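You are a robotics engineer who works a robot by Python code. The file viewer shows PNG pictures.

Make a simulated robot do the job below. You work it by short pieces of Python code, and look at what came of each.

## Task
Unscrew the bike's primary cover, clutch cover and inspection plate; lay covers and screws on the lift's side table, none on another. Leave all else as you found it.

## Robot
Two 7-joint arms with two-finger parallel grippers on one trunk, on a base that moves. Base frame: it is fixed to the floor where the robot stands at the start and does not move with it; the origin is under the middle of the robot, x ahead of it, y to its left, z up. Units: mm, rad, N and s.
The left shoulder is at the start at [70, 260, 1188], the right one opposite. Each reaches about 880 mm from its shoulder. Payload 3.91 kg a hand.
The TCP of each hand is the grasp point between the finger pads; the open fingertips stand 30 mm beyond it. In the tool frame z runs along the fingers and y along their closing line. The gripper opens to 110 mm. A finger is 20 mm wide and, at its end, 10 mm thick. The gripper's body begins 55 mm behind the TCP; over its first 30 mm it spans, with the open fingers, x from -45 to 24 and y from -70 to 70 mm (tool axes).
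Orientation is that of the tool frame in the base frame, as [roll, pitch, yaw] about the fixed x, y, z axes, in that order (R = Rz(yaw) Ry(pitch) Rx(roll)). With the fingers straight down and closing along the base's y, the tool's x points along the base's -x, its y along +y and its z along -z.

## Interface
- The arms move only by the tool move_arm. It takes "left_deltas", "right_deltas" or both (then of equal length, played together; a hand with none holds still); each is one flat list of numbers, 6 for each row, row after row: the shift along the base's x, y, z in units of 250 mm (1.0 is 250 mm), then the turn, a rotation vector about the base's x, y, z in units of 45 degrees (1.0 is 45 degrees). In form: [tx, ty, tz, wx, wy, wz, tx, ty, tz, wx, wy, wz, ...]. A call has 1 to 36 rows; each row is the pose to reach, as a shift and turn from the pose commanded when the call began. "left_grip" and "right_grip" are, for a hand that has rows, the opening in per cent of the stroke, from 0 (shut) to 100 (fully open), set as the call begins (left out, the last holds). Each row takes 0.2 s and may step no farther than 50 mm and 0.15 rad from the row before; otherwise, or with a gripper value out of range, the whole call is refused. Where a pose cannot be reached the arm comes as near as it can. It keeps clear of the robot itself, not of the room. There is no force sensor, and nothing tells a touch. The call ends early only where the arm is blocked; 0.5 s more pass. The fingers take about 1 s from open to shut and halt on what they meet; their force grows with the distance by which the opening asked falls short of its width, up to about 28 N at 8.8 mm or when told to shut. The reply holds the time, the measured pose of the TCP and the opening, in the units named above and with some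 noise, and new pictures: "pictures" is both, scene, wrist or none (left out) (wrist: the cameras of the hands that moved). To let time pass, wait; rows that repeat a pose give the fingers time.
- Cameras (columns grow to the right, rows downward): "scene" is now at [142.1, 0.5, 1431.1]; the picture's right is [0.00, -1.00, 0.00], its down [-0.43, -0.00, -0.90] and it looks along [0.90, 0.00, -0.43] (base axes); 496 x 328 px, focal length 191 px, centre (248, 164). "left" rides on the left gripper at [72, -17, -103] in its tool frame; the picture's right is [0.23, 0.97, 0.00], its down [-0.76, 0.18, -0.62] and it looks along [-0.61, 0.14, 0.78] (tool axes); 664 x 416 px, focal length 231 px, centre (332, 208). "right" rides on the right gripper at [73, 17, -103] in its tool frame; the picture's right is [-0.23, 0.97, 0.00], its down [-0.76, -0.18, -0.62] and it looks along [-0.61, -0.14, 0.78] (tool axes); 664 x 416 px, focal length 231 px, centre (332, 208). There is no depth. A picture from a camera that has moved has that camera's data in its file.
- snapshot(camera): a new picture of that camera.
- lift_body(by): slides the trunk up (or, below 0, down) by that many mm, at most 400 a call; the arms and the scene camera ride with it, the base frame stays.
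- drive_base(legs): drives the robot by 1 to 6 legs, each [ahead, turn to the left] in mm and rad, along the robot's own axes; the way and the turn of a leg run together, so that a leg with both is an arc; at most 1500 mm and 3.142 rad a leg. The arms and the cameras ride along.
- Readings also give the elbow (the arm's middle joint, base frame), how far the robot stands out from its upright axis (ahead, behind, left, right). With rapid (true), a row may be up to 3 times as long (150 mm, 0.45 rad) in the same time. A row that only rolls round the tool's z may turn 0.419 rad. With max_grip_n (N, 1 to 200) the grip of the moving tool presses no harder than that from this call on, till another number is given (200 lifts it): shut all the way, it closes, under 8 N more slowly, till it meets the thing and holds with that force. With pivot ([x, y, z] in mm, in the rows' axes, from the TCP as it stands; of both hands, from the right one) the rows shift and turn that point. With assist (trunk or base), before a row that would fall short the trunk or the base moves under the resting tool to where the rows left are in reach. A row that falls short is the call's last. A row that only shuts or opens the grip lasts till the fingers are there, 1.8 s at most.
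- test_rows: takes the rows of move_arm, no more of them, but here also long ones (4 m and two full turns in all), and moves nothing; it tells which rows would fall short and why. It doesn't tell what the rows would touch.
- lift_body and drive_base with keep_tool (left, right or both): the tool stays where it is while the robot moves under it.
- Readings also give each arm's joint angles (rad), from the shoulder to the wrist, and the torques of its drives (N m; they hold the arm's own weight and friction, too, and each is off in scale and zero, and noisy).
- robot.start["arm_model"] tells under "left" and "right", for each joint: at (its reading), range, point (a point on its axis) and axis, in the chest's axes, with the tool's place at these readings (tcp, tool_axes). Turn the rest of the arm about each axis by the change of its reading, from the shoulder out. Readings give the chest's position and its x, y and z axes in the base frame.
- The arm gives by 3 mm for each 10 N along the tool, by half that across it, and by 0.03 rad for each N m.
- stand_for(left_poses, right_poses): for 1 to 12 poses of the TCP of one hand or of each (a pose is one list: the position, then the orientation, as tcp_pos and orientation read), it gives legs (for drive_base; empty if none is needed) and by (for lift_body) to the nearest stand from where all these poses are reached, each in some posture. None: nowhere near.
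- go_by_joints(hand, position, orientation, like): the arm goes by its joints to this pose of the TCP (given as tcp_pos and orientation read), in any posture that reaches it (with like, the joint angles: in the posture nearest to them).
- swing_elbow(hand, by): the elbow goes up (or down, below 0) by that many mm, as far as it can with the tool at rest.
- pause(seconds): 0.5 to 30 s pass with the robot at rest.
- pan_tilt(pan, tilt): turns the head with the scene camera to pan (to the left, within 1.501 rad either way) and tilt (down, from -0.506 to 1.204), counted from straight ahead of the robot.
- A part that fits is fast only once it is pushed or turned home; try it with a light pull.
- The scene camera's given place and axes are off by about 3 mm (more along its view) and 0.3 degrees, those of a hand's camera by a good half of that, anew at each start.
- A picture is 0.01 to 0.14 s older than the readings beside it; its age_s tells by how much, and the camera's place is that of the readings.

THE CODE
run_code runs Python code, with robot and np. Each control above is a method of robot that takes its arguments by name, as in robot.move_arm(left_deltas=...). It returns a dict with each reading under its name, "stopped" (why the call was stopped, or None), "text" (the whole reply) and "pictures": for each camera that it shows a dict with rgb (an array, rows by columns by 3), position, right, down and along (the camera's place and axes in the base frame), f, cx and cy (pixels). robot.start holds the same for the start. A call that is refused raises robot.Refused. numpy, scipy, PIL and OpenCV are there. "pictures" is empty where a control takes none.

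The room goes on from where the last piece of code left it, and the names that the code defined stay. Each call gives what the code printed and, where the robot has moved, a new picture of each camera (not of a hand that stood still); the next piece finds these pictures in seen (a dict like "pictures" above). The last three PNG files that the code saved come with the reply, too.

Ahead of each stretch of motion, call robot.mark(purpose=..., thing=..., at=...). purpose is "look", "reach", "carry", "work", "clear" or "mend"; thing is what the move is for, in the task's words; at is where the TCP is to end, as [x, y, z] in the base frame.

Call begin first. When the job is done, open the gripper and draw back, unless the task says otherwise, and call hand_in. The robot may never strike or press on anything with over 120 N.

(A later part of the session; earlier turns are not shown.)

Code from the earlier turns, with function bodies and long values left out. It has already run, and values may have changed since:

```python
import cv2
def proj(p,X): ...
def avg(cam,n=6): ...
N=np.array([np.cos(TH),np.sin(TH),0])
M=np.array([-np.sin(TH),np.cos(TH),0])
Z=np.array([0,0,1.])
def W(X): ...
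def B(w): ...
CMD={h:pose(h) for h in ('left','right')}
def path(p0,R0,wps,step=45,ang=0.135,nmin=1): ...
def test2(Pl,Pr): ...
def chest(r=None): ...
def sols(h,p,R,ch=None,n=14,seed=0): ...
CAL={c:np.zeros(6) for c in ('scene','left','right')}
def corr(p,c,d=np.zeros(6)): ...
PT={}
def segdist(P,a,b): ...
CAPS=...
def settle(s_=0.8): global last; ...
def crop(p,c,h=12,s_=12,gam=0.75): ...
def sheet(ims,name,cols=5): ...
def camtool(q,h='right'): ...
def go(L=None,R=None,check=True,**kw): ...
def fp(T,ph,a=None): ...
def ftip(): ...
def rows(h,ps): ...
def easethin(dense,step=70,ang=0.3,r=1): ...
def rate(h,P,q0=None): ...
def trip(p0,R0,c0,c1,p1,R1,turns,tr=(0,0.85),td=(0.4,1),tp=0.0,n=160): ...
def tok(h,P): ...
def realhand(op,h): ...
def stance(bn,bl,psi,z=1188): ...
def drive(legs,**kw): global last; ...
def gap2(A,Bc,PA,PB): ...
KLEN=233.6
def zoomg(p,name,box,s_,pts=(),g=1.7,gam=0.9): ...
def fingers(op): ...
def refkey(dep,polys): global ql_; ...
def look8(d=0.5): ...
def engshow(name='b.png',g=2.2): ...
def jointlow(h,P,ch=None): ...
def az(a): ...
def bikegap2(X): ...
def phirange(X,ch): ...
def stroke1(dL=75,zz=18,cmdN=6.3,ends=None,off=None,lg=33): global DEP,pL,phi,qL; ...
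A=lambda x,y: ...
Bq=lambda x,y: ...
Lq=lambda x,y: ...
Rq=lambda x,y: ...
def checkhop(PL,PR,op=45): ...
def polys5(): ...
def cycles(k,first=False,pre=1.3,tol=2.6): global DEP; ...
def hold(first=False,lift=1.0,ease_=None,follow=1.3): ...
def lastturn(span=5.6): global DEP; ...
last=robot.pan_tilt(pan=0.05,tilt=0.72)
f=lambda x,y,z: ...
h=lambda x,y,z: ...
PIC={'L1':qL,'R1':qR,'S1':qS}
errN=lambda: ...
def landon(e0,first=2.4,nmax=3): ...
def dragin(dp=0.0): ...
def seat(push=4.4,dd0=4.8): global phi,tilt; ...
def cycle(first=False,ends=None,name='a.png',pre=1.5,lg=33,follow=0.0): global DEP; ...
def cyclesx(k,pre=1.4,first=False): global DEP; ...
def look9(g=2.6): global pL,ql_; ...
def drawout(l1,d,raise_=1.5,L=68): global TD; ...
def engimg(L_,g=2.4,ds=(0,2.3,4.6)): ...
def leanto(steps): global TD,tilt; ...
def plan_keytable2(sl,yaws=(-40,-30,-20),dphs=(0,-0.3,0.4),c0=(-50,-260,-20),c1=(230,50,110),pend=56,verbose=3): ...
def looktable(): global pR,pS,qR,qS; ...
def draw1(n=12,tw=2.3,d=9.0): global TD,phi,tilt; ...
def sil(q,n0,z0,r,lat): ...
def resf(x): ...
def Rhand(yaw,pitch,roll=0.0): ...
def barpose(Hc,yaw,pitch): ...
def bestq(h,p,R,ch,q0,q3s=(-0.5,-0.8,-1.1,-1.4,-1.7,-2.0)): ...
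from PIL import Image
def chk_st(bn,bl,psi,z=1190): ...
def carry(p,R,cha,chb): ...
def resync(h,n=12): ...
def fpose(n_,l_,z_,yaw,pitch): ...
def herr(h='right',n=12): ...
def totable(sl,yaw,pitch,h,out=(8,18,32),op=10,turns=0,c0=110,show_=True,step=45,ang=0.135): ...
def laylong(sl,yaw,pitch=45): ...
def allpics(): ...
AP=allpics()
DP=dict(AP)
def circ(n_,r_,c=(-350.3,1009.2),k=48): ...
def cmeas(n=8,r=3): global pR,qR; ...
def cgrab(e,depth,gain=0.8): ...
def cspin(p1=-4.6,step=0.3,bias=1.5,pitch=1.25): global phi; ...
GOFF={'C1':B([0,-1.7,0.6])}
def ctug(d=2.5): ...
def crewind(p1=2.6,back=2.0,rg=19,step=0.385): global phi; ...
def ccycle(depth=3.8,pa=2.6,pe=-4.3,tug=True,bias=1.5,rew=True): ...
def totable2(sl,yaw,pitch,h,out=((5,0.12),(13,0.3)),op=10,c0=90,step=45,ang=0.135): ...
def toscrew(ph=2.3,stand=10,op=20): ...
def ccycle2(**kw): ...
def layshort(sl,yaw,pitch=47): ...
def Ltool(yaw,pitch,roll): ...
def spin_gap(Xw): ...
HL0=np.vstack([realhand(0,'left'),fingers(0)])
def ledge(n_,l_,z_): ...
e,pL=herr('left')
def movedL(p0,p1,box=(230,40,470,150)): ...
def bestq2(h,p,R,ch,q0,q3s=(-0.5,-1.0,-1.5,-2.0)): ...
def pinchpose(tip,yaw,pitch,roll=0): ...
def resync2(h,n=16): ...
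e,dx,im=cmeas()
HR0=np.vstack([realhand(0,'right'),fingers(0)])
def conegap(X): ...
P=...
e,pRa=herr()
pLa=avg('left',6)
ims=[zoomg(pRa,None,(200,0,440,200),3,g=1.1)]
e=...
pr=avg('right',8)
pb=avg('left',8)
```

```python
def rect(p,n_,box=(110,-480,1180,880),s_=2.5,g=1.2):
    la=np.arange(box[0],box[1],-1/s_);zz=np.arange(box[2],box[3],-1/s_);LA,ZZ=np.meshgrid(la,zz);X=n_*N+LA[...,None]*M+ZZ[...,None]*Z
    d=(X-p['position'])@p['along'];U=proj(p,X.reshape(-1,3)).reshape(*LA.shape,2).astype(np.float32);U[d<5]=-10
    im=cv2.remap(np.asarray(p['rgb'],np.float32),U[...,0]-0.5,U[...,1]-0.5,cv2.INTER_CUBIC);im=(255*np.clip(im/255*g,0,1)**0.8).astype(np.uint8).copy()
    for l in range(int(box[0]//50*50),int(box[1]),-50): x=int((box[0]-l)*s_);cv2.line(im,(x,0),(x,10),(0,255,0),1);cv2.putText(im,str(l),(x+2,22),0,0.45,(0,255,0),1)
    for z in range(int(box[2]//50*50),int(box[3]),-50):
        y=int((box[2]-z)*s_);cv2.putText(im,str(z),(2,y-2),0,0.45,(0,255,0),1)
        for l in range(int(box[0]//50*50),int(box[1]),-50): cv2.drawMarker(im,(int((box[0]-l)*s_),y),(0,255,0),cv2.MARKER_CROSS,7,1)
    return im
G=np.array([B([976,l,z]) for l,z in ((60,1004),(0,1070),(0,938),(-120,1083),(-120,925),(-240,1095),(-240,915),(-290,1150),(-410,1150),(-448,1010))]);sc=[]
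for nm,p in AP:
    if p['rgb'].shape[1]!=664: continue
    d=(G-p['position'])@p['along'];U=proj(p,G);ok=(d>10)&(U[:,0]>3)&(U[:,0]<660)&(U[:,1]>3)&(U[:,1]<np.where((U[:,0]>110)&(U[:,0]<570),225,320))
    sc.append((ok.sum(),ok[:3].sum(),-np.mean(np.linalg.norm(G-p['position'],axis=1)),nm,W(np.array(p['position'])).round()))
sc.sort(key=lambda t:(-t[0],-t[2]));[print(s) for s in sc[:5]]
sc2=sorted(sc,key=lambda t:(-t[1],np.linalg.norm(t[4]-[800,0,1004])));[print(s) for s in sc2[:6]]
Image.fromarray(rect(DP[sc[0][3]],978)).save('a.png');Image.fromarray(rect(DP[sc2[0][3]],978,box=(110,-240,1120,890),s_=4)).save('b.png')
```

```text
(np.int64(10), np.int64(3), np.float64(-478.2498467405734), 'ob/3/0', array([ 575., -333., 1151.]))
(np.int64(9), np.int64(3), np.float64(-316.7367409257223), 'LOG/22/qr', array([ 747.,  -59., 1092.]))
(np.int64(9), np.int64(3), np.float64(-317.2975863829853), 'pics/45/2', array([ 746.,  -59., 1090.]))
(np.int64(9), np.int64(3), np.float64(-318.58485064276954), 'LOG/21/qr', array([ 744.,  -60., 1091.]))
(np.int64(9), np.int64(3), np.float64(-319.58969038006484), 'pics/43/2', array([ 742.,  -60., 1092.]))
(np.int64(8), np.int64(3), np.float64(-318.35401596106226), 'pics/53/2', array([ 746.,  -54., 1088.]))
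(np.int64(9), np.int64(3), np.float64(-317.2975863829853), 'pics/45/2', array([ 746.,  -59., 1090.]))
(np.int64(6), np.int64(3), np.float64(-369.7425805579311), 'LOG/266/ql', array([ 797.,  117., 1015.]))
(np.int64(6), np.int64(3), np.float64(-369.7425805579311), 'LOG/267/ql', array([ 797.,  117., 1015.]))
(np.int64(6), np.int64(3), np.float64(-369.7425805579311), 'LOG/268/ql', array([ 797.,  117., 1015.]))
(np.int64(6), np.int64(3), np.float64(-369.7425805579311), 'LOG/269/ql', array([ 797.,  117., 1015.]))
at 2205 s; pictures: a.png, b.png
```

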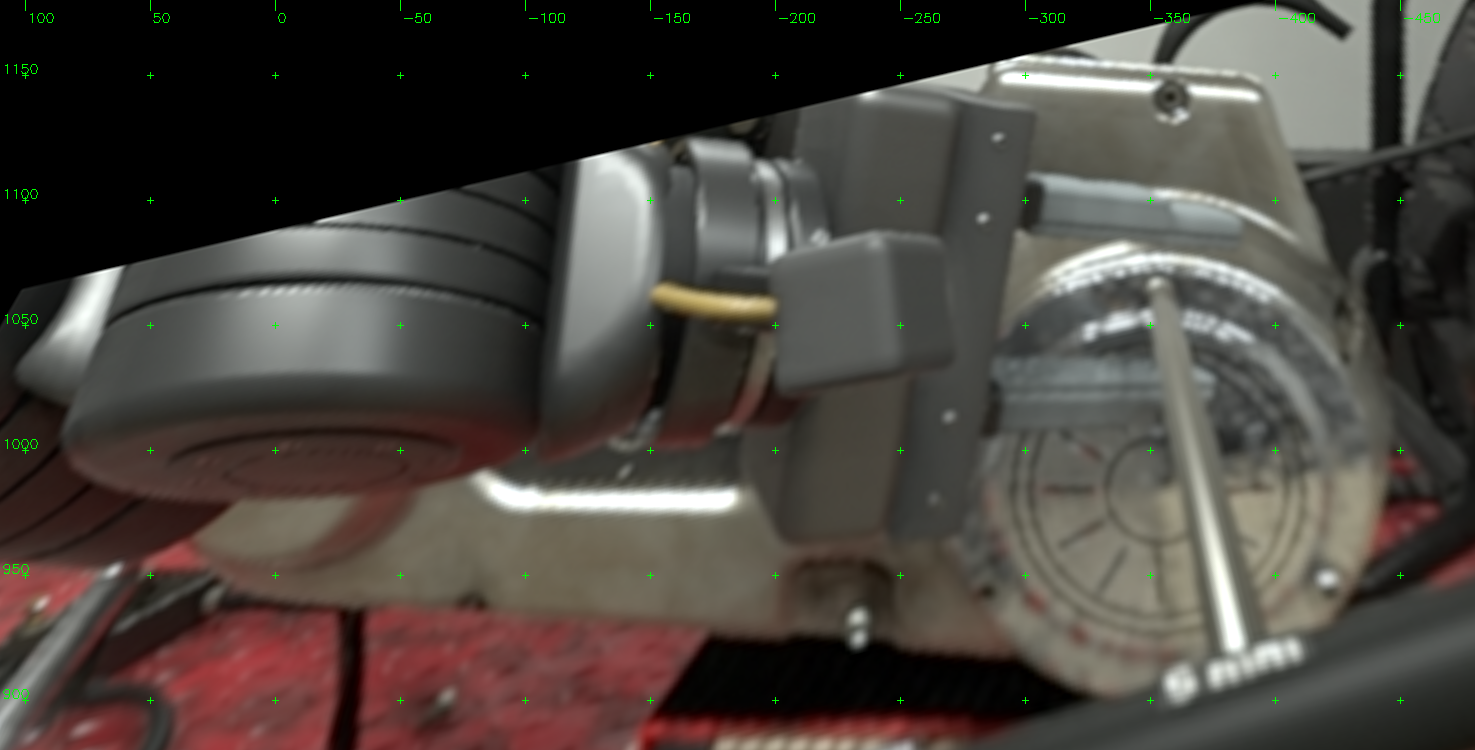

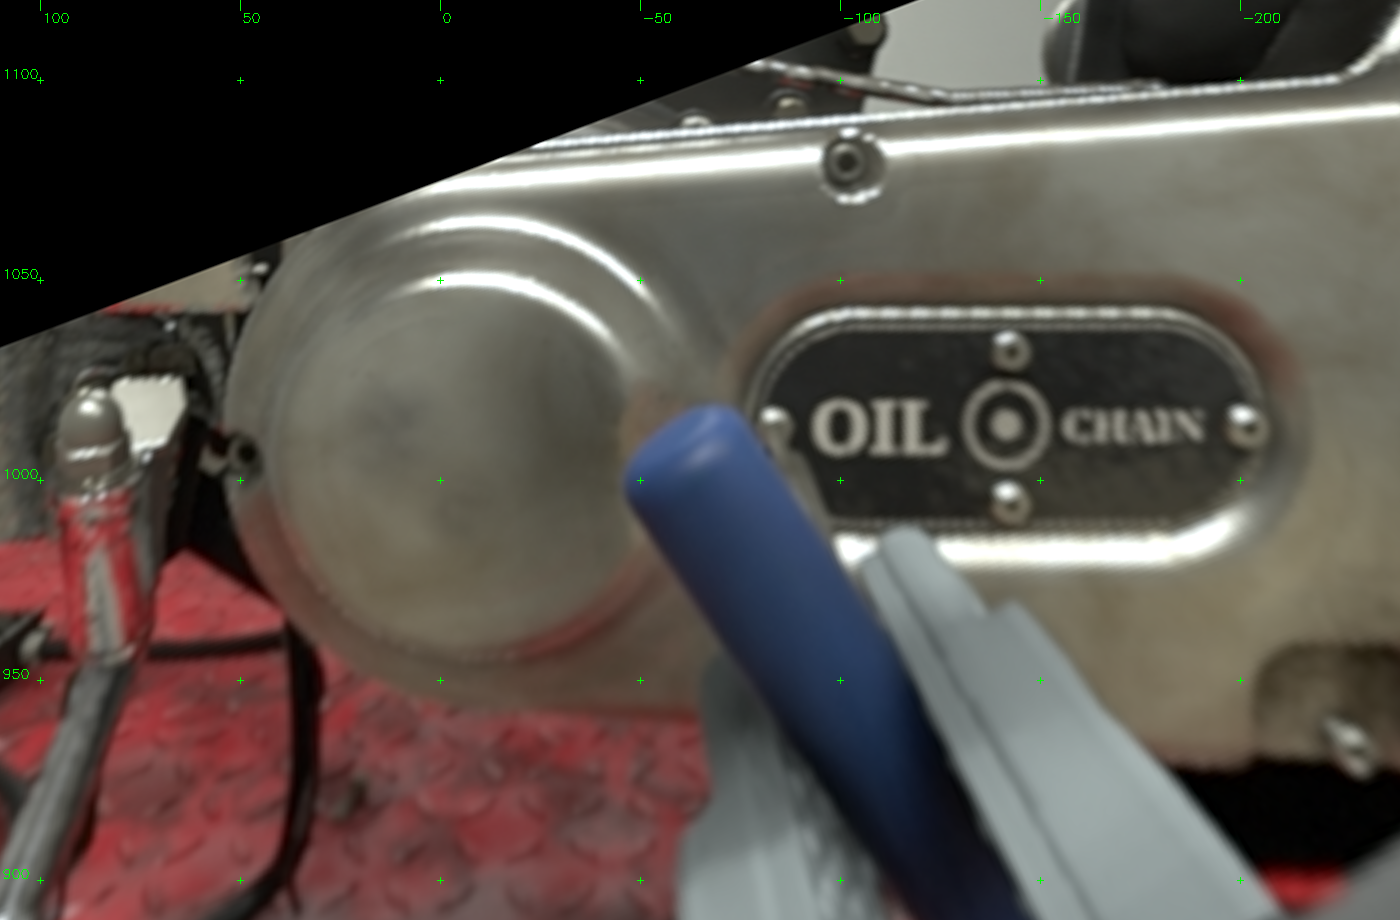

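```python
def forkR(a,side): 
    x=side*(np.cos(np.radians(a))*M)+np.sin(np.radians(a))*Z;return np.stack([x,np.cross(N,x),N],1)
CF=np.array([-11,1006.5]);RF=73.
def forkL(n_,out=0.0,a=-10,op=110):
    R=forkR(a,1);d=np.sqrt(RF**2-(op/2)**2)+10+out;return B([n_,*CF])+d*R[:,0]-30*N,R
HLo=np.vstack([realhand(110,'left'),fingers(110)]);HR=realhand(18,'right')
pl,Rl=CMD['left'];p1,R1=forkL(893,6);cands=[]
for turns in (0,-1):
    D,roll=trip(pl,Rl,pl+B([-90,40,0]),p1-B([70,60,10]),p1,R1,turns,tr=(0.25,0.95),td=(0.1,0.9),n=80);PL=easethin(D,50,0.25)
    print(round(roll,2),rate('left',PL),tok('left',PL),[int(bikegap2(W(p+HLo@R.T)).min()) for p,R in PL]);cands.append(PL)
CUR='P1';PT['P1']=B([978.0,-231.6,926.5]);GOFF['P1']=np.zeros(3)
print(phirange(PT['P1']+KLEN*N,chest()))
p0,R0=CMD['right'];p1,R1=fp(PT['P1']-12*N,2.4)
D,roll=trip(p0,R0,p0+B([-70,-30,-10]),p1-B([110,20,0]),p1,R1,1,tr=(0.3,1),td=(0.1,0.75),n=80);PR=easethin(D,50,0.33)
print(round(roll,2),rate('right',PR),tok('right',PR),jointlow('right',PR),[int(conegap(W(p+HR@R.T)).min()) for p,R in PR],[int(W(p+HR@R.T)[:,2].min()) for p,R in PR])
```

```text
-2.84 {'n': 16, 'err': np.float64(34.5), 'marg': np.float64(0.0), 'travel': np.float64(4.9), 'maxstep': np.float64(1.11), 'q': array([ 0.33, -0.4 , -0.18,  2.51,  1.47, -1.15,  3.  ])} False [27, 54, 67, 82, 95, 99, 101, 92, 90, 93, 95, 96, 72, 41, 22, 14]
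-9.12 {'n': 40, 'err': np.float64(221.5), 'marg': np.float64(0.0), 'travel': np.float64(15.6), 'maxstep': np.float64(2.44), 'q': array([ 2.97,  2.57,  2.06,  2.51,  1.2 , -0.02,  3.  ])} False [28, 55, 59, 58, 60, 65, 71, 78, 83, 86, 92, 100, 108, 114, 118, 119, 105, 95, 91, 90, 90, 91, 95, 100, 104, 104, 84, 71, 65, 60, 65, 76, 89, 90, 85, 66, 46, 29, 21, 14]
['q3 -0.6 phi -2.99..3.01 q5 0.42 el [-325  838]', 'q3 -1.0 phi -3.23..2.77 q5 0.72 el [-403  868]', 'q3 -1.4 phi -3.44..2.56 q5 0.97 el [-448  918]', 'q3 -1.8 phi -3.64..2.36 q5 1.18 el [-462  976]', 'q3 -2.2 phi -3.84..2.16 q5 1.36 el [-449 1037]']
5.54 {'n': 20, 'err': np.float64(0.0), 'marg': np.float64(0.0), 'travel': np.float64(5.9), 'maxstep': np.float64(0.41), 'q': array([ 0.1 , -0.4 , -0.09,  1.79, -0.06, -0.39,  2.03])} False [814. 887.] [13, 22, 27, 33, 35, 32, 30, 29, 29, 29, 28, 28, 31, 38, 42, 42, 35, 33, 31, 9] [862, 863, 862, 857, 850, 850, 855, 852, 840, 829, 826, 833, 839, 854, 861, 860, 865, 861, 864, 868]
at 2205 s; pictures: scene
```

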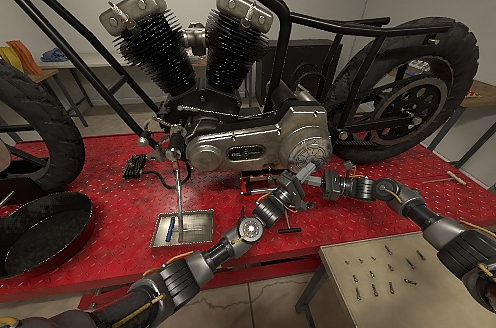

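```python
CR=np.array([-349.6,1009]);RR=100.
def forkLs(n_,out=0.0,a=-10,op=110,cam=1):
    x=np.cos(np.radians(a))*M+np.sin(np.radians(a))*Z;d=np.sqrt(RF**2-(op/2)**2)+10+out;return B([n_,*CF])+d*x-30*N,np.stack([cam*x,np.cross(N,cam*x),N],1)
def forkRs(n_,out=0.0,a=-15,op=105,cam=1):
    x=-np.cos(np.radians(a))*M+np.sin(np.radians(a))*Z;d=np.sqrt(RR**2-(op/2)**2)+10+out;return B([n_,*CR])+d*x-30*N,np.stack([cam*x,np.cross(N,cam*x),N],1)
for st in [(230,-41,0.0),(200,-41,0.0),(230,-41,-0.1),(230,-60,0.1)]:
    ch=stance(*st,1191);print(st)
    for nm,h,(p,R) in (('Lout999','left',forkLs(999)),('Lout880','left',forkLs(880)),('Lin999','left',forkLs(999,cam=-1)),('Rout999','right',forkRs(999)),('Rout880','right',forkRs(880))):
        s=sols(h,p,R,ch,n=6);print('  ',nm,*(('%.2f'%s[0][0],s[0][1].round(2),s[0][2].round()) if s else ('no',)))
print(phirange(PT['P1']+KLEN*N,stance(230,-41,0,1191)))
```

```text
(230, -41, 0.0)
   Lout999 0.58 [ 0.89  0.21 -1.26  1.43  0.89 -0.78 -0.91] [598. 269. 961.]
   Lout880 0.38 [ 0.38 -0.02 -0.76  1.9   0.9  -0.6  -1.69] [460. 191. 848.]
   Lin999 0.29 [ 0.56 -0.11 -0.52  1.48  0.56 -0.48  1.67] [521. 161. 888.]
   Rout999 1.00 [ 0.85  0.88 -1.17  1.52  0.43 -0.45 -0.21] [ 507. -574. 1026.]
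   Rout880 0.57 [ 0.69  1.09 -1.26  1.94  0.73 -0.59 -0.37] [ 435. -624. 1043.]
(200, -41, 0.0)
   Lout999 0.59 [ 0.94  0.19 -1.26  1.3   0.78 -0.75 -0.77] [580. 262. 976.]
   Lout880 0.37 [ 0.42 -0.03 -0.71  1.81  0.81 -0.59 -1.61] [446. 188. 856.]
   Lin999 0.26 [ 0.62 -0.14 -0.45  1.35  0.49 -0.42  1.7 ] [509. 151. 904.]
   Rout999 1.12 [ 0.85  0.79 -1.06  1.39  0.35 -0.38 -0.24] [ 493. -552. 1014.]
   Rout880 0.67 [ 0.72  1.04 -1.22  1.84  0.64 -0.56 -0.32] [ 421. -614. 1037.]
(230, -41, -0.1)
   Lout999 0.53 [ 0.61  0.13 -0.74  1.58  0.77 -0.62 -1.31] [562. 217. 894.]
   Lout880 0.46 [ 0.35  0.06 -0.73  1.99  1.   -0.62 -1.75] [476. 197. 843.]
   Lin999 0.38 [ 0.52 -0.02 -0.48  1.6   0.61 -0.53  1.65] [533. 169. 876.]
   Rout999 1.10 [ 0.87  0.7  -1.08  1.42  0.33 -0.39 -0.29] [ 493. -554. 1004.]
   Rout880 0.65 [ 0.73  0.95 -1.2   1.87  0.59 -0.56 -0.38] [ 415. -613. 1017.]
(230, -60, 0.1)
   Lout999 0.54 [ 0.93  0.14 -1.29  1.35  0.77 -0.74 -0.79] [578. 260. 971.]
   Lout880 0.36 [ 0.63  0.13 -1.16  1.81  1.11 -0.73 -1.42] [504. 251. 893.]
   Lin999 0.23 [ 0.59 -0.17 -0.53  1.39  0.48 -0.44  1.71] [509. 149. 899.]
   Rout999 0.88 [ 0.76  1.   -1.14  1.63  0.53 -0.53 -0.23] [ 523. -596. 1034.]
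   Rout880 0.49 [ 0.64  1.19 -1.32  2.03  0.93 -0.63 -0.44] [ 466. -639. 1060.]
['q3 -0.6 phi -3.26..2.74 q5 0.48 el [-357  872]', 'q3 -1.0 phi -3.52..2.48 q5 0.70 el [-411  912]', 'q3 -1.4 phi -3.76..2.24 q5 0.86 el [-440  962]', 'q3 -1.8 phi -4.00..2.00 q5 0.97 el [-446 1016]', 'q3 -2.2 phi -4.28..1.72 q5 1.02 el [-433 1073]', 'q3 -2.5 phi -4.62..1.38 q5 0.97 el [-403 1127]']
at 2205 s; pictures: none, as the robot has not moved
```

```python
robot.mark(purpose='reach',thing='primary cover screw P1',at=[float(x) for x in PT['P1']-27*N])
drive([[-107,0.17]])
c,C=chest();print(W(c),np.arctan2(C[:,0]@M,C[:,0]@N));resync2('right');resync2('left')
pl,Rl=CMD['left'];p1,R1=forkLs(893,6)
D,roll=trip(pl,Rl,pl+B([-40,50,0]),p1-B([50,70,10]),p1,R1,0,tr=(0.2,0.95),td=(0.05,0.85),n=80);PL=easethin(D,50,0.25)
print(round(roll,2),rate('left',PL),tok('left',PL),[int(bikegap2(W(p+HLo@R.T)).min()) for p,R in PL])
p0,R0=CMD['right'];p1,R1=fp(PT['P1']-14*N,2.4)
D,roll=trip(p0,R0,p0+B([-20,-20,0]),p1-B([70,10,0]),p1,R1,1,tr=(0.3,1),td=(0.0,0.6),n=80);PR=easethin(D,50,0.33)
print(round(roll,2),rate('right',PR),tok('right',PR),jointlow('right',PR),[int(conegap(W(p+HR@R.T)).min()) for p,R in PR],[int(W(p+HR@R.T)[:,2].min()) for p,R in PR])
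print(gap2(HLo,HR,PL,PR))
```

```text
None ['robot x, y, heading: [233.3, 0.1, 0.152]', 'chest position: [232.0, 2.6, 1191.7]']
t=2206.6 stopped=None
 left W=[ 825.8 -221.7  983.5] err=[ 1.4  0.4 -0.4] rot=[-0.002 -0.006 -0.002] grip=0.0 q=[ 0.54 -0.11 -0.9   1.31  0.16  0.22  2.16]
 right W=[ 856.6 -247.1  910.1] err=[ 3.1  1.2 -3.5] rot=[-0.003  0.008  0.007] grip=0.0 q=[ 0.86  0.64 -0.94  1.13 -0.66  0.85 -2.49]
[ 228.589  -39.722 1191.7  ] -0.029751084490827962
-2.88 {'n': 15, 'err': np.float64(64.2), 'marg': np.float64(0.0), 'travel': np.float64(3.6), 'maxstep': np.float64(0.33), 'q': array([ 0.55, -0.4 , -0.15,  2.16,  1.47, -1.35,  3.  ])} False [86, 92, 99, 107, 104, 96, 95, 96, 97, 96, 95, 68, 39, 21, 14]
5.54 {'n': 21, 'err': np.float64(0.0), 'marg': np.float64(0.0), 'travel': np.float64(6.2), 'maxstep': np.float64(0.4), 'q': array([ 0.36, -0.4 ,  0.28,  1.58, -0.16, -0.35,  1.99])} False [824. 888.] [33, 59, 61, 60, 61, 61, 53, 47, 44, 43, 43, 40, 41, 44, 49, 50, 43, 37, 33, 31, 11] [865, 866, 867, 866, 859, 854, 854, 858, 855, 841, 831, 829, 835, 842, 856, 862, 861, 865, 861, 864, 868]
[6, 21, 32, 37, 39, 48, 69, 94, 117, 132, 144, 151, 165, 176, 186, 170, 155, 154, 157, 168, 178]
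at 2207 s; pictures: scene, right, left
```

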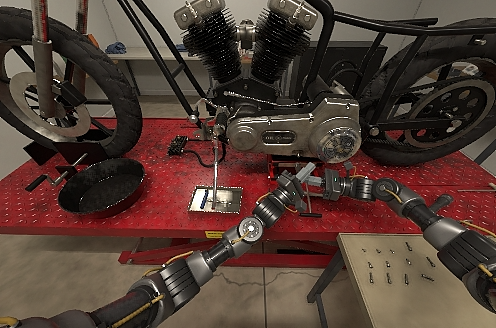

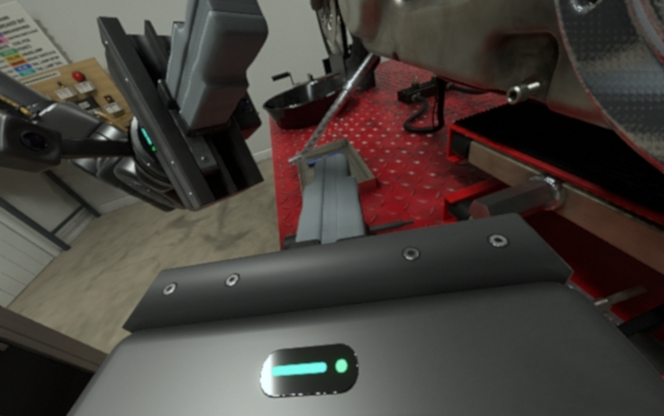

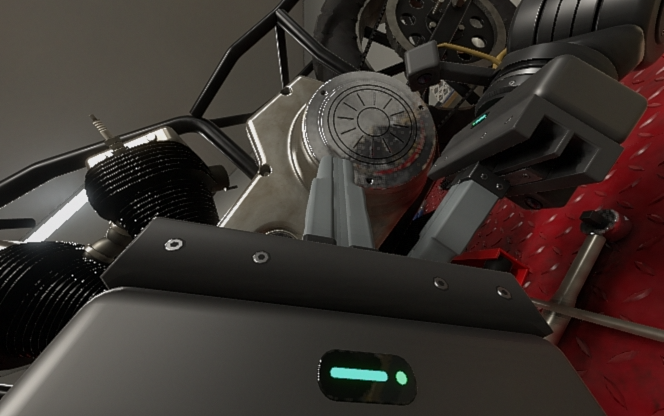

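```python
p1,R1=forkLs(893,6)
D,roll=trip(pl,Rl,pl+B([-40,50,0]),p1-B([50,70,10]),p1,R1,1,tr=(0.15,0.95),td=(0.05,0.85),n=80);PL=easethin(D,50,0.28)
print(round(roll,2),rate('left',PL),tok('left',PL),[int(bikegap2(W(p+HLo@R.T)).min()) for p,R in PL])
print(robot.test_rows(right_deltas=rows('right',PR))['text'][:300])
for ph,tr,td in ((2.3,(0.3,1),(0,0.6)),(2.1,(0.3,1),(0,0.6)),(2.3,(0.0,1),(0,0.8)),(2.3,(0.1,1),(0.2,0.9))):
    p1,R1=fp(PT['P1']-14*N,ph)
    D,roll=trip(p0,R0,p0+B([0,-25,5]),p1-B([50,15,0]),p1,R1,1,tr=tr,td=td,n=80);PR=easethin(D,50,0.33)
    print(ph,round(roll,2),rate('right',PR),tok('right',PR),jointlow('right',PR),min([int(conegap(W(p+HR@R.T)).min()) for p,R in PR][:-1]),min([int(W(p+HR@R.T)[:,2].min()) for p,R in PR]),gap2(HL0,HR,PL,PR)[:8]);cands.append(PR)
```

```text
3.4 {'n': 15, 'err': np.float64(0.0), 'marg': np.float64(0.19), 'travel': np.float64(4.2), 'maxstep': np.float64(0.32), 'q': array([ 0.62,  0.21, -1.14,  1.85,  1.23, -0.74, -1.49])} True [86, 90, 96, 104, 109, 101, 95, 96, 97, 77, 59, 44, 32, 22, 14]
right hand would fall short: row 16, 17, 18, 19, 20, 21 (row 16: the arm would meet the robot's body; short by 3.0 mm and 0.192 rad; the last pose is in reach with the trunk moved by -100.0 mm; with assist the robot looks for a place from which the rows are in reach)
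2.3 5.44 {'n': 20, 'err': np.float64(0.0), 'marg': np.float64(0.0), 'travel': np.float64(6.0), 'maxstep': np.float64(0.41), 'q': array([ 0.36, -0.4 ,  0.28,  1.58, -0.16, -0.35,  1.89])} False [828. 890.] 15 830 [57, 73, 73, 82, 88, 94, 105, 105]
2.1 5.24 {'n': 20, 'err': np.float64(0.0), 'marg': np.float64(0.0), 'travel': np.float64(5.8), 'maxstep': np.float64(0.4), 'q': array([ 0.36, -0.4 ,  0.28,  1.58, -0.16, -0.35,  1.69])} False [828. 890.] 15 830 [57, 73, 74, 82, 89, 94, 102, 104]
2.3 5.44 {'n': 19, 'err': np.float64(0.0), 'marg': np.float64(0.0), 'travel': np.float64(5.4), 'maxstep': np.float64(0.31), 'q': array([ 0.36, -0.4 ,  0.28,  1.58, -0.16, -0.35,  1.89])} False [831. 892.] 13 827 [53, 64, 72, 82, 98, 120, 141, 144]
2.3 5.44 {'n': 19, 'err': np.float64(0.0), 'marg': np.float64(0.0), 'travel': np.float64(5.5), 'maxstep': np.float64(0.33), 'q': array([ 0.36, -0.4 ,  0.28,  1.58, -0.16, -0.35,  1.89])} False [837. 892.] -20 828 [54, 64, 71, 81, 96, 116, 136, 152]
at 2207 s; pictures: scene
```

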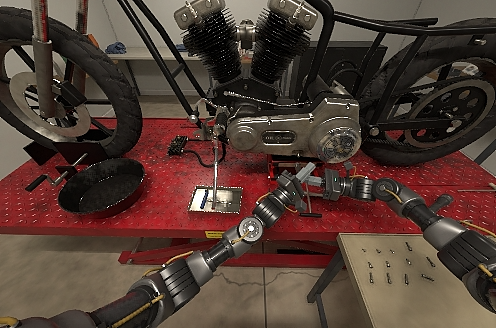

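```python
best=None
for ph in (1.4,1.0,0.6,0.2):
    p1,R1=fp(PT['P1']-14*N,ph)
    for turns in (0,1):
        D,roll=trip(p0,R0,p0+B([0,-25,5]),p1-B([50,15,0]),p1,R1,turns,tr=(0.1,1),td=(0,0.7),n=80)
        if roll>0 and roll<6.2: break
    PR=easethin(D,50,0.33);a=rate('right',PR);ok=tok('right',PR);cg=min([int(conegap(W(p+HR@R.T)).min()) for p,R in PR][:-1])
    print(ph,round(roll,2),a,ok,jointlow('right',PR),cg)
    if ok and a['marg']>0.05 and cg>10 and best is None: best=(ph,PR)
ph,PR=best;print(gap2(HL0,HR,PL,PR));assert 'would fall' not in test2(PL,PR)
go(L=PL,R=PR,rapid=True,rg=15,lg=100);phi=ph
e,dx,im=cmeas();print('fingers-head',W(e).round(1),'head-model',W(dx).round(1));sheet([im],'a.png',1)
pL=avg('left',8);PIC['Lfront893']=pL;Image.fromarray(rect(corr(pL,CAL['left']),990,box=(140,-120,1140,890),s_=4)).save('b.png')
```

```text
1.4 4.54 {'n': 16, 'err': np.float64(0.0), 'marg': np.float64(0.0), 'travel': np.float64(4.7), 'maxstep': np.float64(0.32), 'q': array([ 0.36, -0.4 ,  0.28,  1.58, -0.16, -0.35,  0.99])} False [828. 892.] 21
1.0 4.14 {'n': 15, 'err': np.float64(0.0), 'marg': np.float64(0.0), 'travel': np.float64(4.4), 'maxstep': np.float64(0.31), 'q': array([ 0.36, -0.4 ,  0.28,  1.58, -0.16, -0.35,  0.59])} False [829. 892.] 21
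0.6 3.74 {'n': 14, 'err': np.float64(0.0), 'marg': np.float64(0.05), 'travel': np.float64(4.1), 'maxstep': np.float64(0.31), 'q': array([ 0.35, -0.38,  0.24,  1.58, -0.14, -0.35,  0.21])} False [829. 892.] 22
0.2 3.34 {'n': 13, 'err': np.float64(0.0), 'marg': np.float64(0.11), 'travel': np.float64(3.8), 'maxstep': np.float64(0.3), 'q': array([ 0.34, -0.32,  0.15,  1.58, -0.07, -0.34, -0.12])} False [830. 892.] 22
Traceback (most recent call last):
  File "code718", line 10, in <module>
    ph,PR=best;print(gap2(HL0,HR,PL,PR));assert 'would fall' not in test2(PL,PR)
    ^^^^^
TypeError: cannot unpack non-iterable NoneType object
at 2207 s; pictures: scene
```

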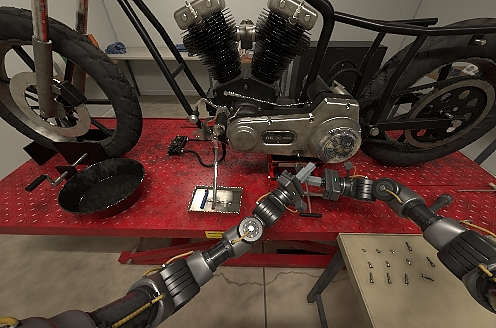

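```python
print(last['right_elbow'] if 'right_elbow' in last else [k for k in last.keys()])
last=robot.swing_elbow(hand='right',by=150);print(last['stopped'],last['right_joint angles'],W(np.array(last['right_elbow'])).round())
resync2('right');p0,R0=CMD['right'];best=None
for ph in (2.3,1.9,1.4,0.8):
    p1,R1=fp(PT['P1']-14*N,ph)
    D,roll=trip(p0,R0,p0+B([0,-25,5]),p1-B([50,15,0]),p1,R1,1,tr=(0.1,1),td=(0,0.7),n=80)
    PR=easethin(D,50,0.33);a=rate('right',PR);ok=tok('right',PR);cg=min([int(conegap(W(p+HR@R.T)).min()) for p,R in PR][:-1])
    print(ph,round(roll,2),a,ok,jointlow('right',PR),cg)
    if ok and a['marg']>0.05 and cg>10 and best is None: best=(ph,PR)
ph,PR=best;print(gap2(HL0,HR,PL,PR));assert 'would fall' not in test2(PL,PR)
go(L=PL,R=PR,rapid=True,rg=15,lg=100);phi=ph
e,dx,im=cmeas();print('fingers-head',W(e).round(1),'head-model',W(dx).round(1));sheet([im],'a.png',1)
pL=avg('left',8);PIC['Lfront893']=pL;Image.fromarray(rect(corr(pL,CAL['left']),990,box=(140,-120,1140,890),s_=4)).save('b.png')
```

```text
[626.7, -411.4, 999.9]
None [1.176, 0.679, -1.939, 1.134, 0.634, 0.853, -1.625] [ 570. -527. 1062.]
2.3 5.44 {'n': 19, 'err': np.float64(0.0), 'marg': np.float64(0.6), 'travel': np.float64(5.2), 'maxstep': np.float64(0.29), 'q': array([ 0.44,  0.17, -0.6 ,  1.57,  0.49, -0.42,  2.5 ])} False [863. 885.] 15
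1.9 5.04 {'n': 18, 'err': np.float64(0.0), 'marg': np.float64(0.59), 'travel': np.float64(4.9), 'maxstep': np.float64(0.29), 'q': array([ 0.47,  0.22, -0.68,  1.56,  0.54, -0.44,  2.16])} False [870. 885.] 20
1.4 4.54 {'n': 16, 'err': np.float64(0.0), 'marg': np.float64(0.55), 'travel': np.float64(4.5), 'maxstep': np.float64(0.3), 'q': array([ 0.51,  0.27, -0.79,  1.56,  0.61, -0.47,  1.73])} False [880. 884.] 20
0.8 3.94 {'n': 15, 'err': np.float64(0.0), 'marg': np.float64(0.52), 'travel': np.float64(4.1), 'maxstep': np.float64(0.29), 'q': array([ 0.57,  0.32, -0.92,  1.55,  0.68, -0.51,  1.21])} False [894. 884.] 21
Traceback (most recent call last):
  File "code719", line 10, in <module>
    ph,PR=best;print(gap2(HL0,HR,PL,PR));assert 'would fall' not in test2(PL,PR)
    ^^^^^
TypeError: cannot unpack non-iterable NoneType object
at 2208 s; pictures: scene
```

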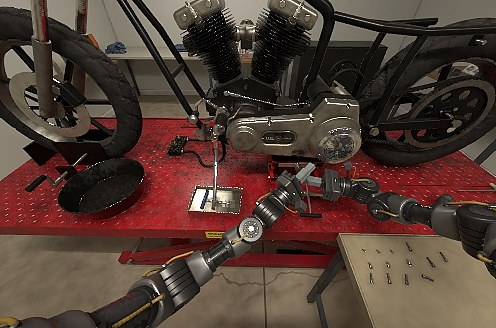

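```python
ph=2.3;p1,R1=fp(PT['P1']-14*N,ph)
D,roll=trip(p0,R0,p0+B([0,-25,5]),p1-B([50,15,0]),p1,R1,1,tr=(0.1,1),td=(0,0.7),n=80);PR=easethin(D,50,0.33)
t=test2(PL,PR);print(t[:300],gap2(HL0,HR,PL,PR));assert 'would fall' not in t
go(L=PL,R=PR,rapid=True,rg=15,lg=100);phi=ph
e,dx,im=cmeas();print('fingers-head',W(e).round(1),'head-model',W(dx).round(1));sheet([im],'a.png',1)
pL=avg('left',8);PIC['Lfront893']=pL;Image.fromarray(rect(corr(pL,CAL['left']),990,box=(140,-120,1140,890),s_=4)).save('b.png')
```

```text
every row is in reach [57, 68, 77, 87, 103, 126, 137, 130, 129, 126, 126, 140, 155, 164, 163, 155, 158, 164, 171]
t=2213.3 stopped=None
 left W=[862.5  53.9 992.3] err=[-0.5  1.9 -3.1] rot=[0.005 0.001 0.002] grip=109.7 q=[ 0.56  0.18 -1.04  1.87  1.15 -0.7  -1.53]
 right W=[ 931.5 -228.6  926. ] err=[-2.5  3.  -0.5] rot=[ 0.002 -0.004  0.001] grip=16.3 q=[ 0.45  0.21 -0.66  1.58  0.54 -0.44  2.54]
fingers-head [-17.5   1.4   1.2] head-model [ 0.  -0.6 -0.8]
at 2213 s; pictures: scene, right, left, a.png, b.png
```

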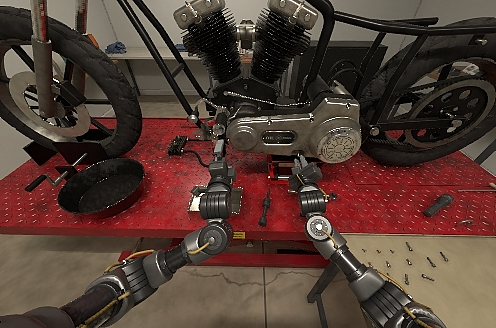

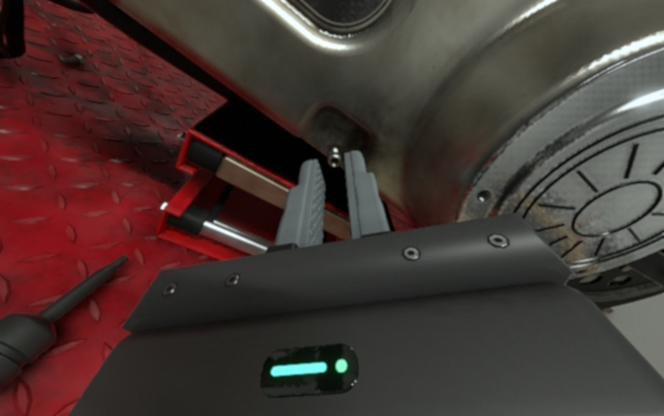

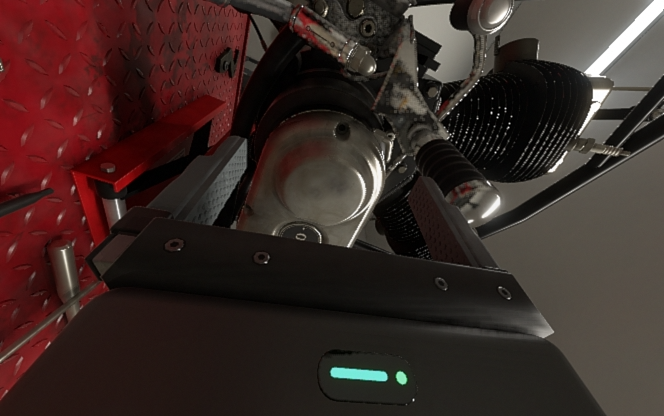

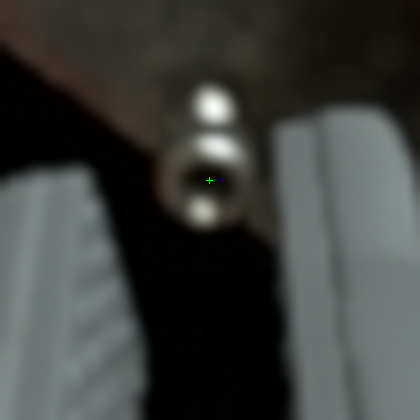

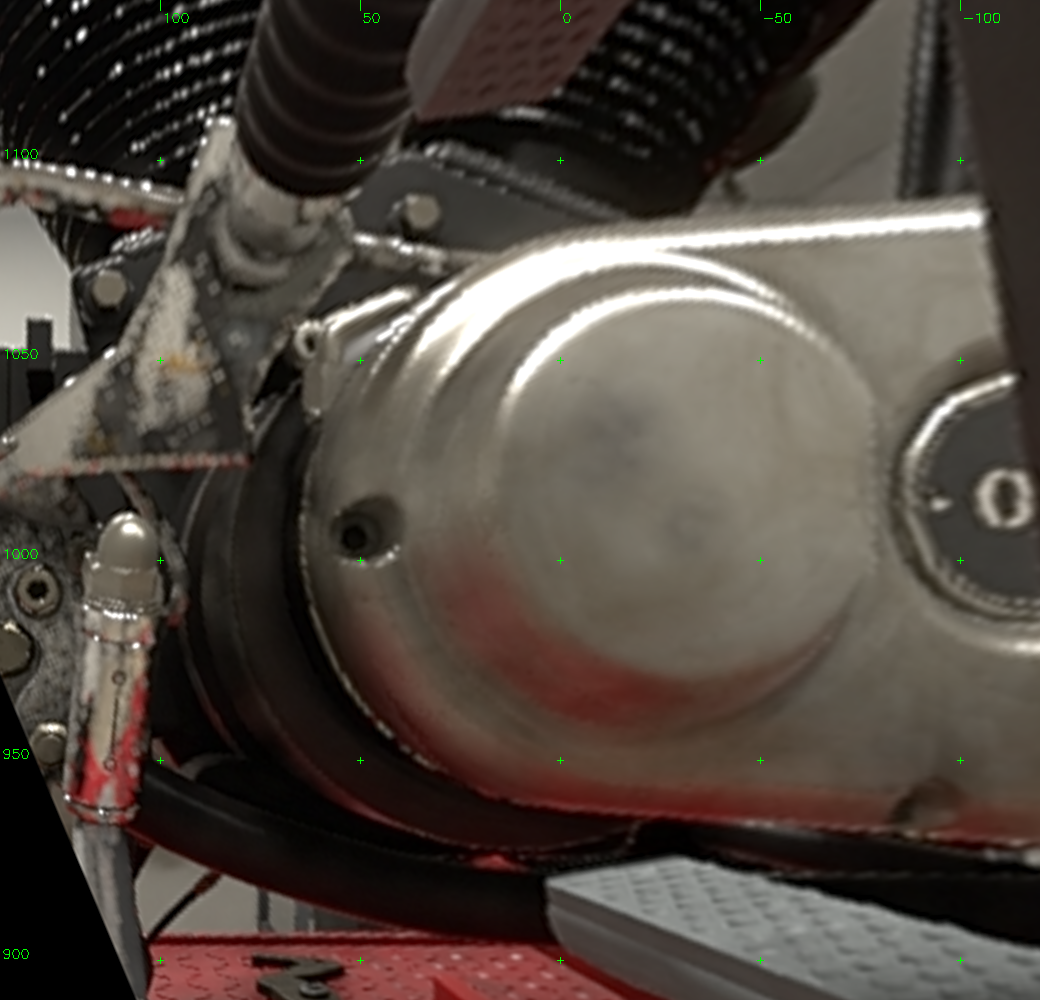

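```python
IMS=[]
for a in (-10,-20,-28): print(a,[int(np.min([segdist(W(p+HLo@R.T),c0,c1)-rr for c0,c1,rr in CAPS])) for p,R in [forkLs(n_,6,a) for n_ in (893,920,950,975,999)]])
robot.mark(purpose='work',thing='primary cover screw P1',at=[float(x) for x in PT[CUR]-27*N])
ccycle(depth=3.2,pa=2.3,pe=-4.1,tug=False,rew=False)
robot.mark(purpose='reach',thing='primary cover',at=[float(x) for x in forkLs(999,0,-22)[0]])
PL=path(*CMD['left'],[forkLs(915,7,-20),forkLs(958,7,-22)],step=25);go(L=PL)
pL=avg('left',10);PIC['Lfront958']=pL;zoomg(PIC['Lfront893'],'a.png',(240,0,520,250),4,g=1.5);zoomg(pL,'b.png',(200,0,520,260),4,g=1.5)
```

```text
-10 [14, 9, 5, 2, 3]
-20 [24, 19, 15, 13, 13]
-28 [34, 30, 26, 25, 23]
fingers-head [-17.5   1.4   1.2] head-model [ 0.  -0.6 -0.8] grip 0.0
Traceback (most recent call last):
  File "code721", line 4, in <module>
    ccycle(depth=3.2,pa=2.3,pe=-4.1,tug=False,rew=False)
    ~~~~~~^^^^^^^^^^^^^^^^^^^^^^^^^^^^^^^^^^^^^^^^^^^^^^
  File "code681", line 7, in ccycle
    if not 7.3<w<10: raise RuntimeError('grip')
                     ^^^^^^^^^^^^^^^^^^^^^^^^^^
RuntimeError: grip
at 2215 s; pictures: scene, right
```

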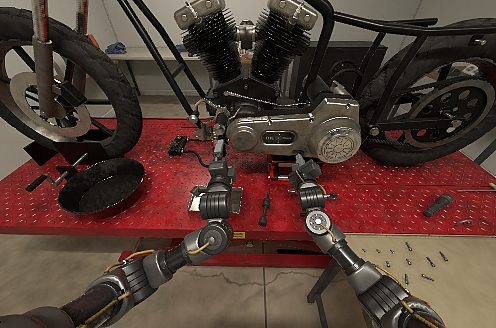

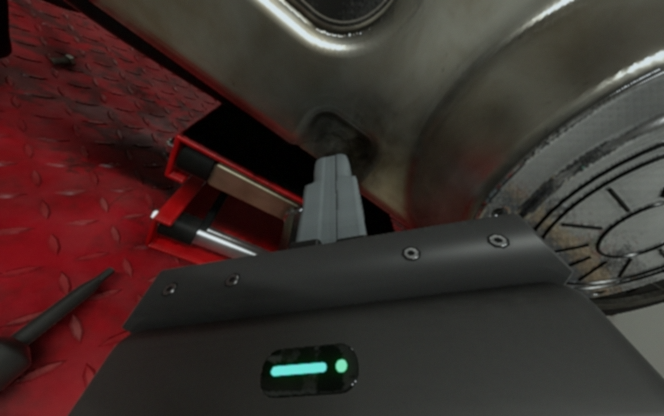

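```python
e,pR=herr();qR=corr(pR,CAL['right']);pt,Rt=camtool(qR);print(e.round(1),'cmd',W(ftip()).round(1),'fingertips',W(pt+Rt@[-0.8,-0.8,30]).round(1),last['right_joint torques'])
zoomg(pR,'a.png',(280,95,400,205),8,g=2.0,pts=[proj(qR,PT['P1'])])
p=DP['VW/P1'];u=proj(p,PT['P1']);sheet([crop(p,u,40,6)],'b.png',1)
```

```text
[-8.4 -1.1  3.8] cmd [ 984.7 -232.9  925.4] fingertips [ 977.  -232.9  927.2] [17.0, -1.06, 2.98, 5.01, 0.71, 0.84, 0.3]
at 2215 s; pictures: a.png, b.png
```

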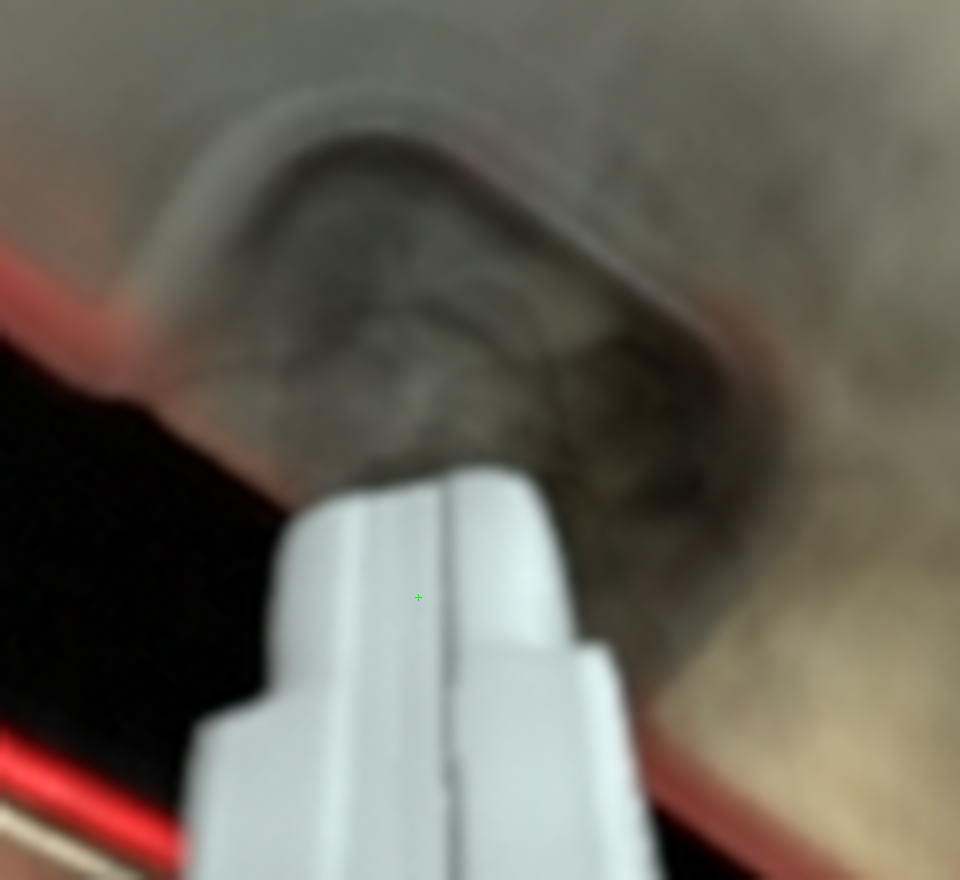

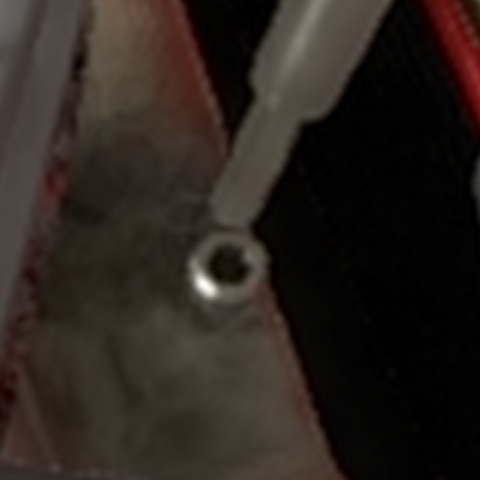

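```python
robot.mark(purpose='mend',thing='primary cover screw P1',at=[float(x) for x in PT['P1']-36*N])
pBlk=pR
go(R=[fp(ftip()-9*N,phi),fp(ftip()-15*N+B([0,0,0.8]),phi)],quiet=True);go(R=[CMD['right']],rg=15,quiet=True)
e,dx,im=cmeas();print('fingers-head',W(e).round(1),'head-model',W(dx).round(1),herr()[0].round(1))
def rect2(p,n_,c,h=45,s_=9,g=1.8):
    la=np.arange(c[0]+h,c[0]-h,-1/s_);zz=np.arange(c[1]+h,c[1]-h,-1/s_);LA,ZZ=np.meshgrid(la,zz);X=n_*N+LA[...,None]*M+ZZ[...,None]*Z
    U=proj(p,X.reshape(-1,3)).reshape(*LA.shape,2).astype(np.float32);im=cv2.remap(np.asarray(p['rgb'],np.float32),U[...,0]-0.5,U[...,1]-0.5,cv2.INTER_CUBIC);im=(255*np.clip(im/255*g,0,1)**0.8).astype(np.uint8).copy()
    for a in range(-40,41,10):
        for b in range(-40,41,10): cv2.drawMarker(im,(int((h+a)*s_),int((h+b)*s_)),(0,255,0) if a or b else (255,0,0),cv2.MARKER_CROSS,7,1)
    return im
sheet([rect2(qR,977,(-231.6,926.5)),rect2(DP['VW/P1'],977,(-231.6,926.5),g=2.5)],'a.png',2)
```

```text
fingers-head [-11.   -0.5   1.6] head-model [-0.  -0.6  0.4] [-3.4 -0.9  4.3]
at 2217 s; pictures: scene, right, a.png
```

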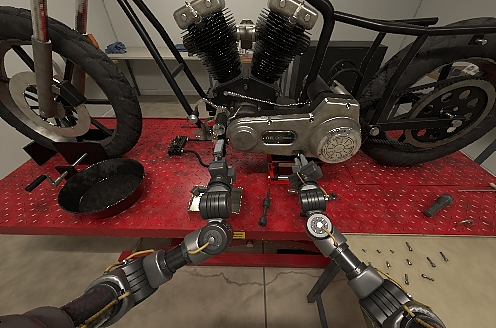

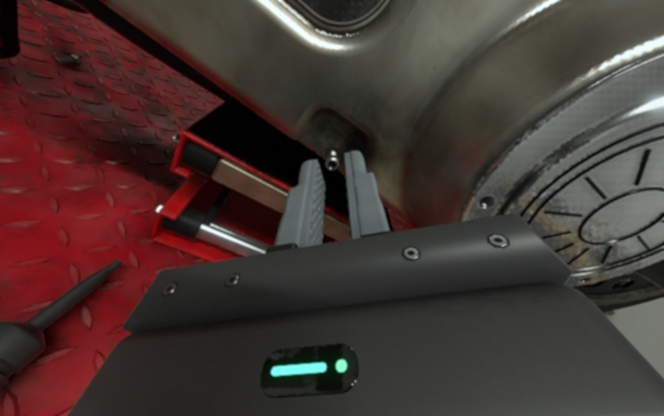

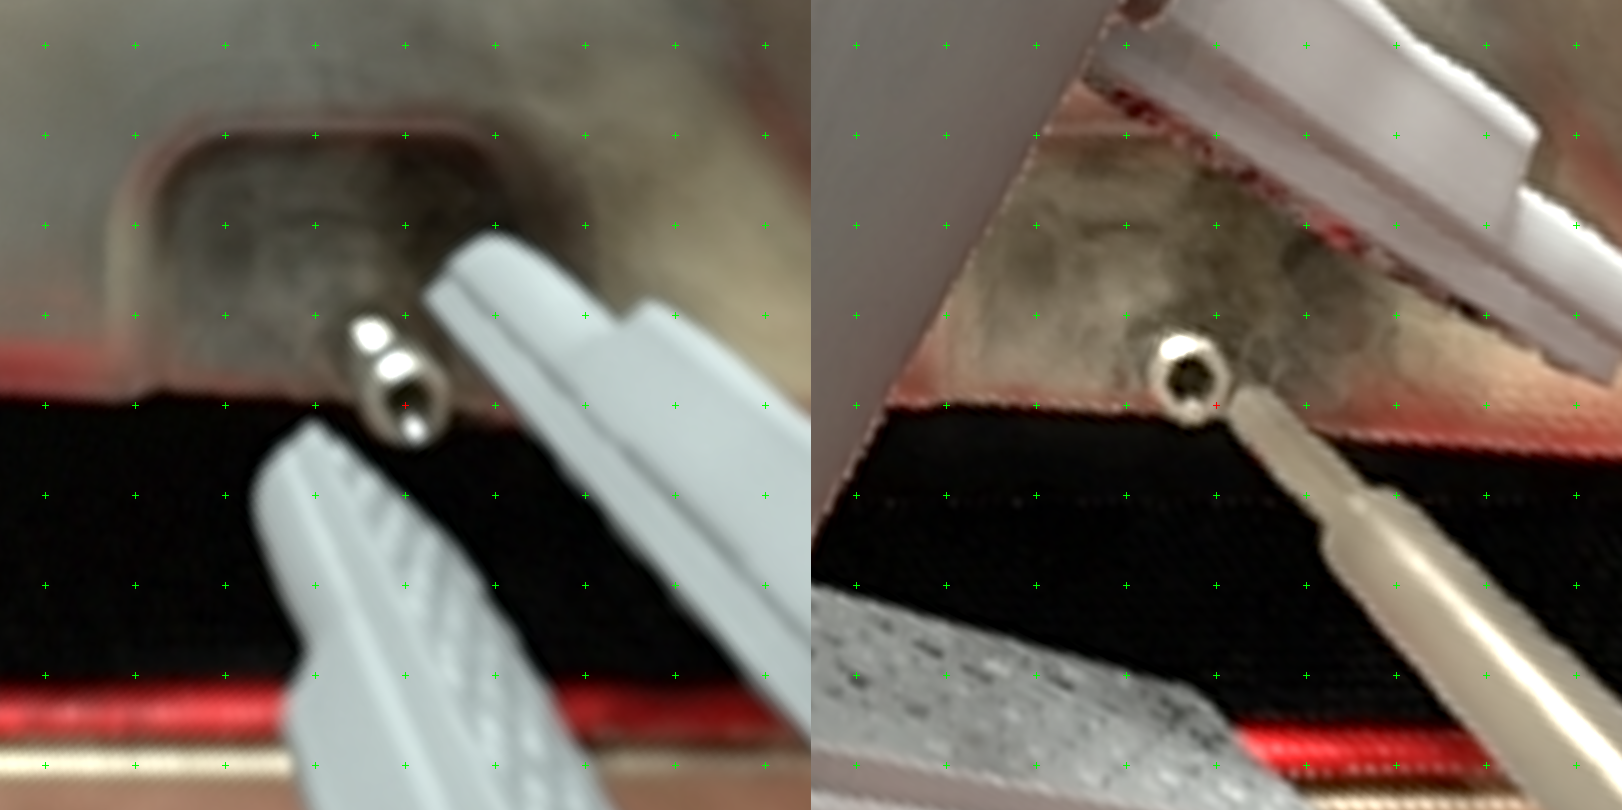

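```python
resync2('right');T=ftip();n_=3
go(R=[fp(T+(PT['P1']-5*N-T)*t,phi+(1.57-phi)*t) for t in (0.2,0.5,0.8,1.0)],quiet=True,rapid=True);phi=1.57
e,dx,im=cmeas();e0=herr()[0];print('fingers-head',W(e).round(1),'head-model',W(dx).round(1),e0.round(1),last['right_joint torques'])
w=W(e);T=ftip()+B([2.6-w[0],-0.9*w[1],-0.9*w[2]])
go(R=[fp(T-4*N,phi),fp(T-1.5*N,phi),fp(T,phi)],quiet=True)
e,dx,im2=cmeas();print('fingers-head',W(e).round(1),'head-model',W(dx).round(1),herr()[0].round(1),last['right_joint torques']);sheet([im,im2],'a.png',2)
```

```text
fingers-head [-4.5  1.5 -1.2] head-model [-0.  -1.6 -1.1] [-0.1  0.8 -0.1] [14.4, -0.57, 2.86, 6.1, 1.07, 0.72, 0.27]
fingers-head [-2.2  1.2 -0.7] head-model [-0.  -1.1 -1.5] [-4.8  2.3 -0.9] [17.02, -1.61, 4.01, 5.13, 0.97, 0.95, 0.3]
at 2219 s; pictures: scene, right, a.png
```

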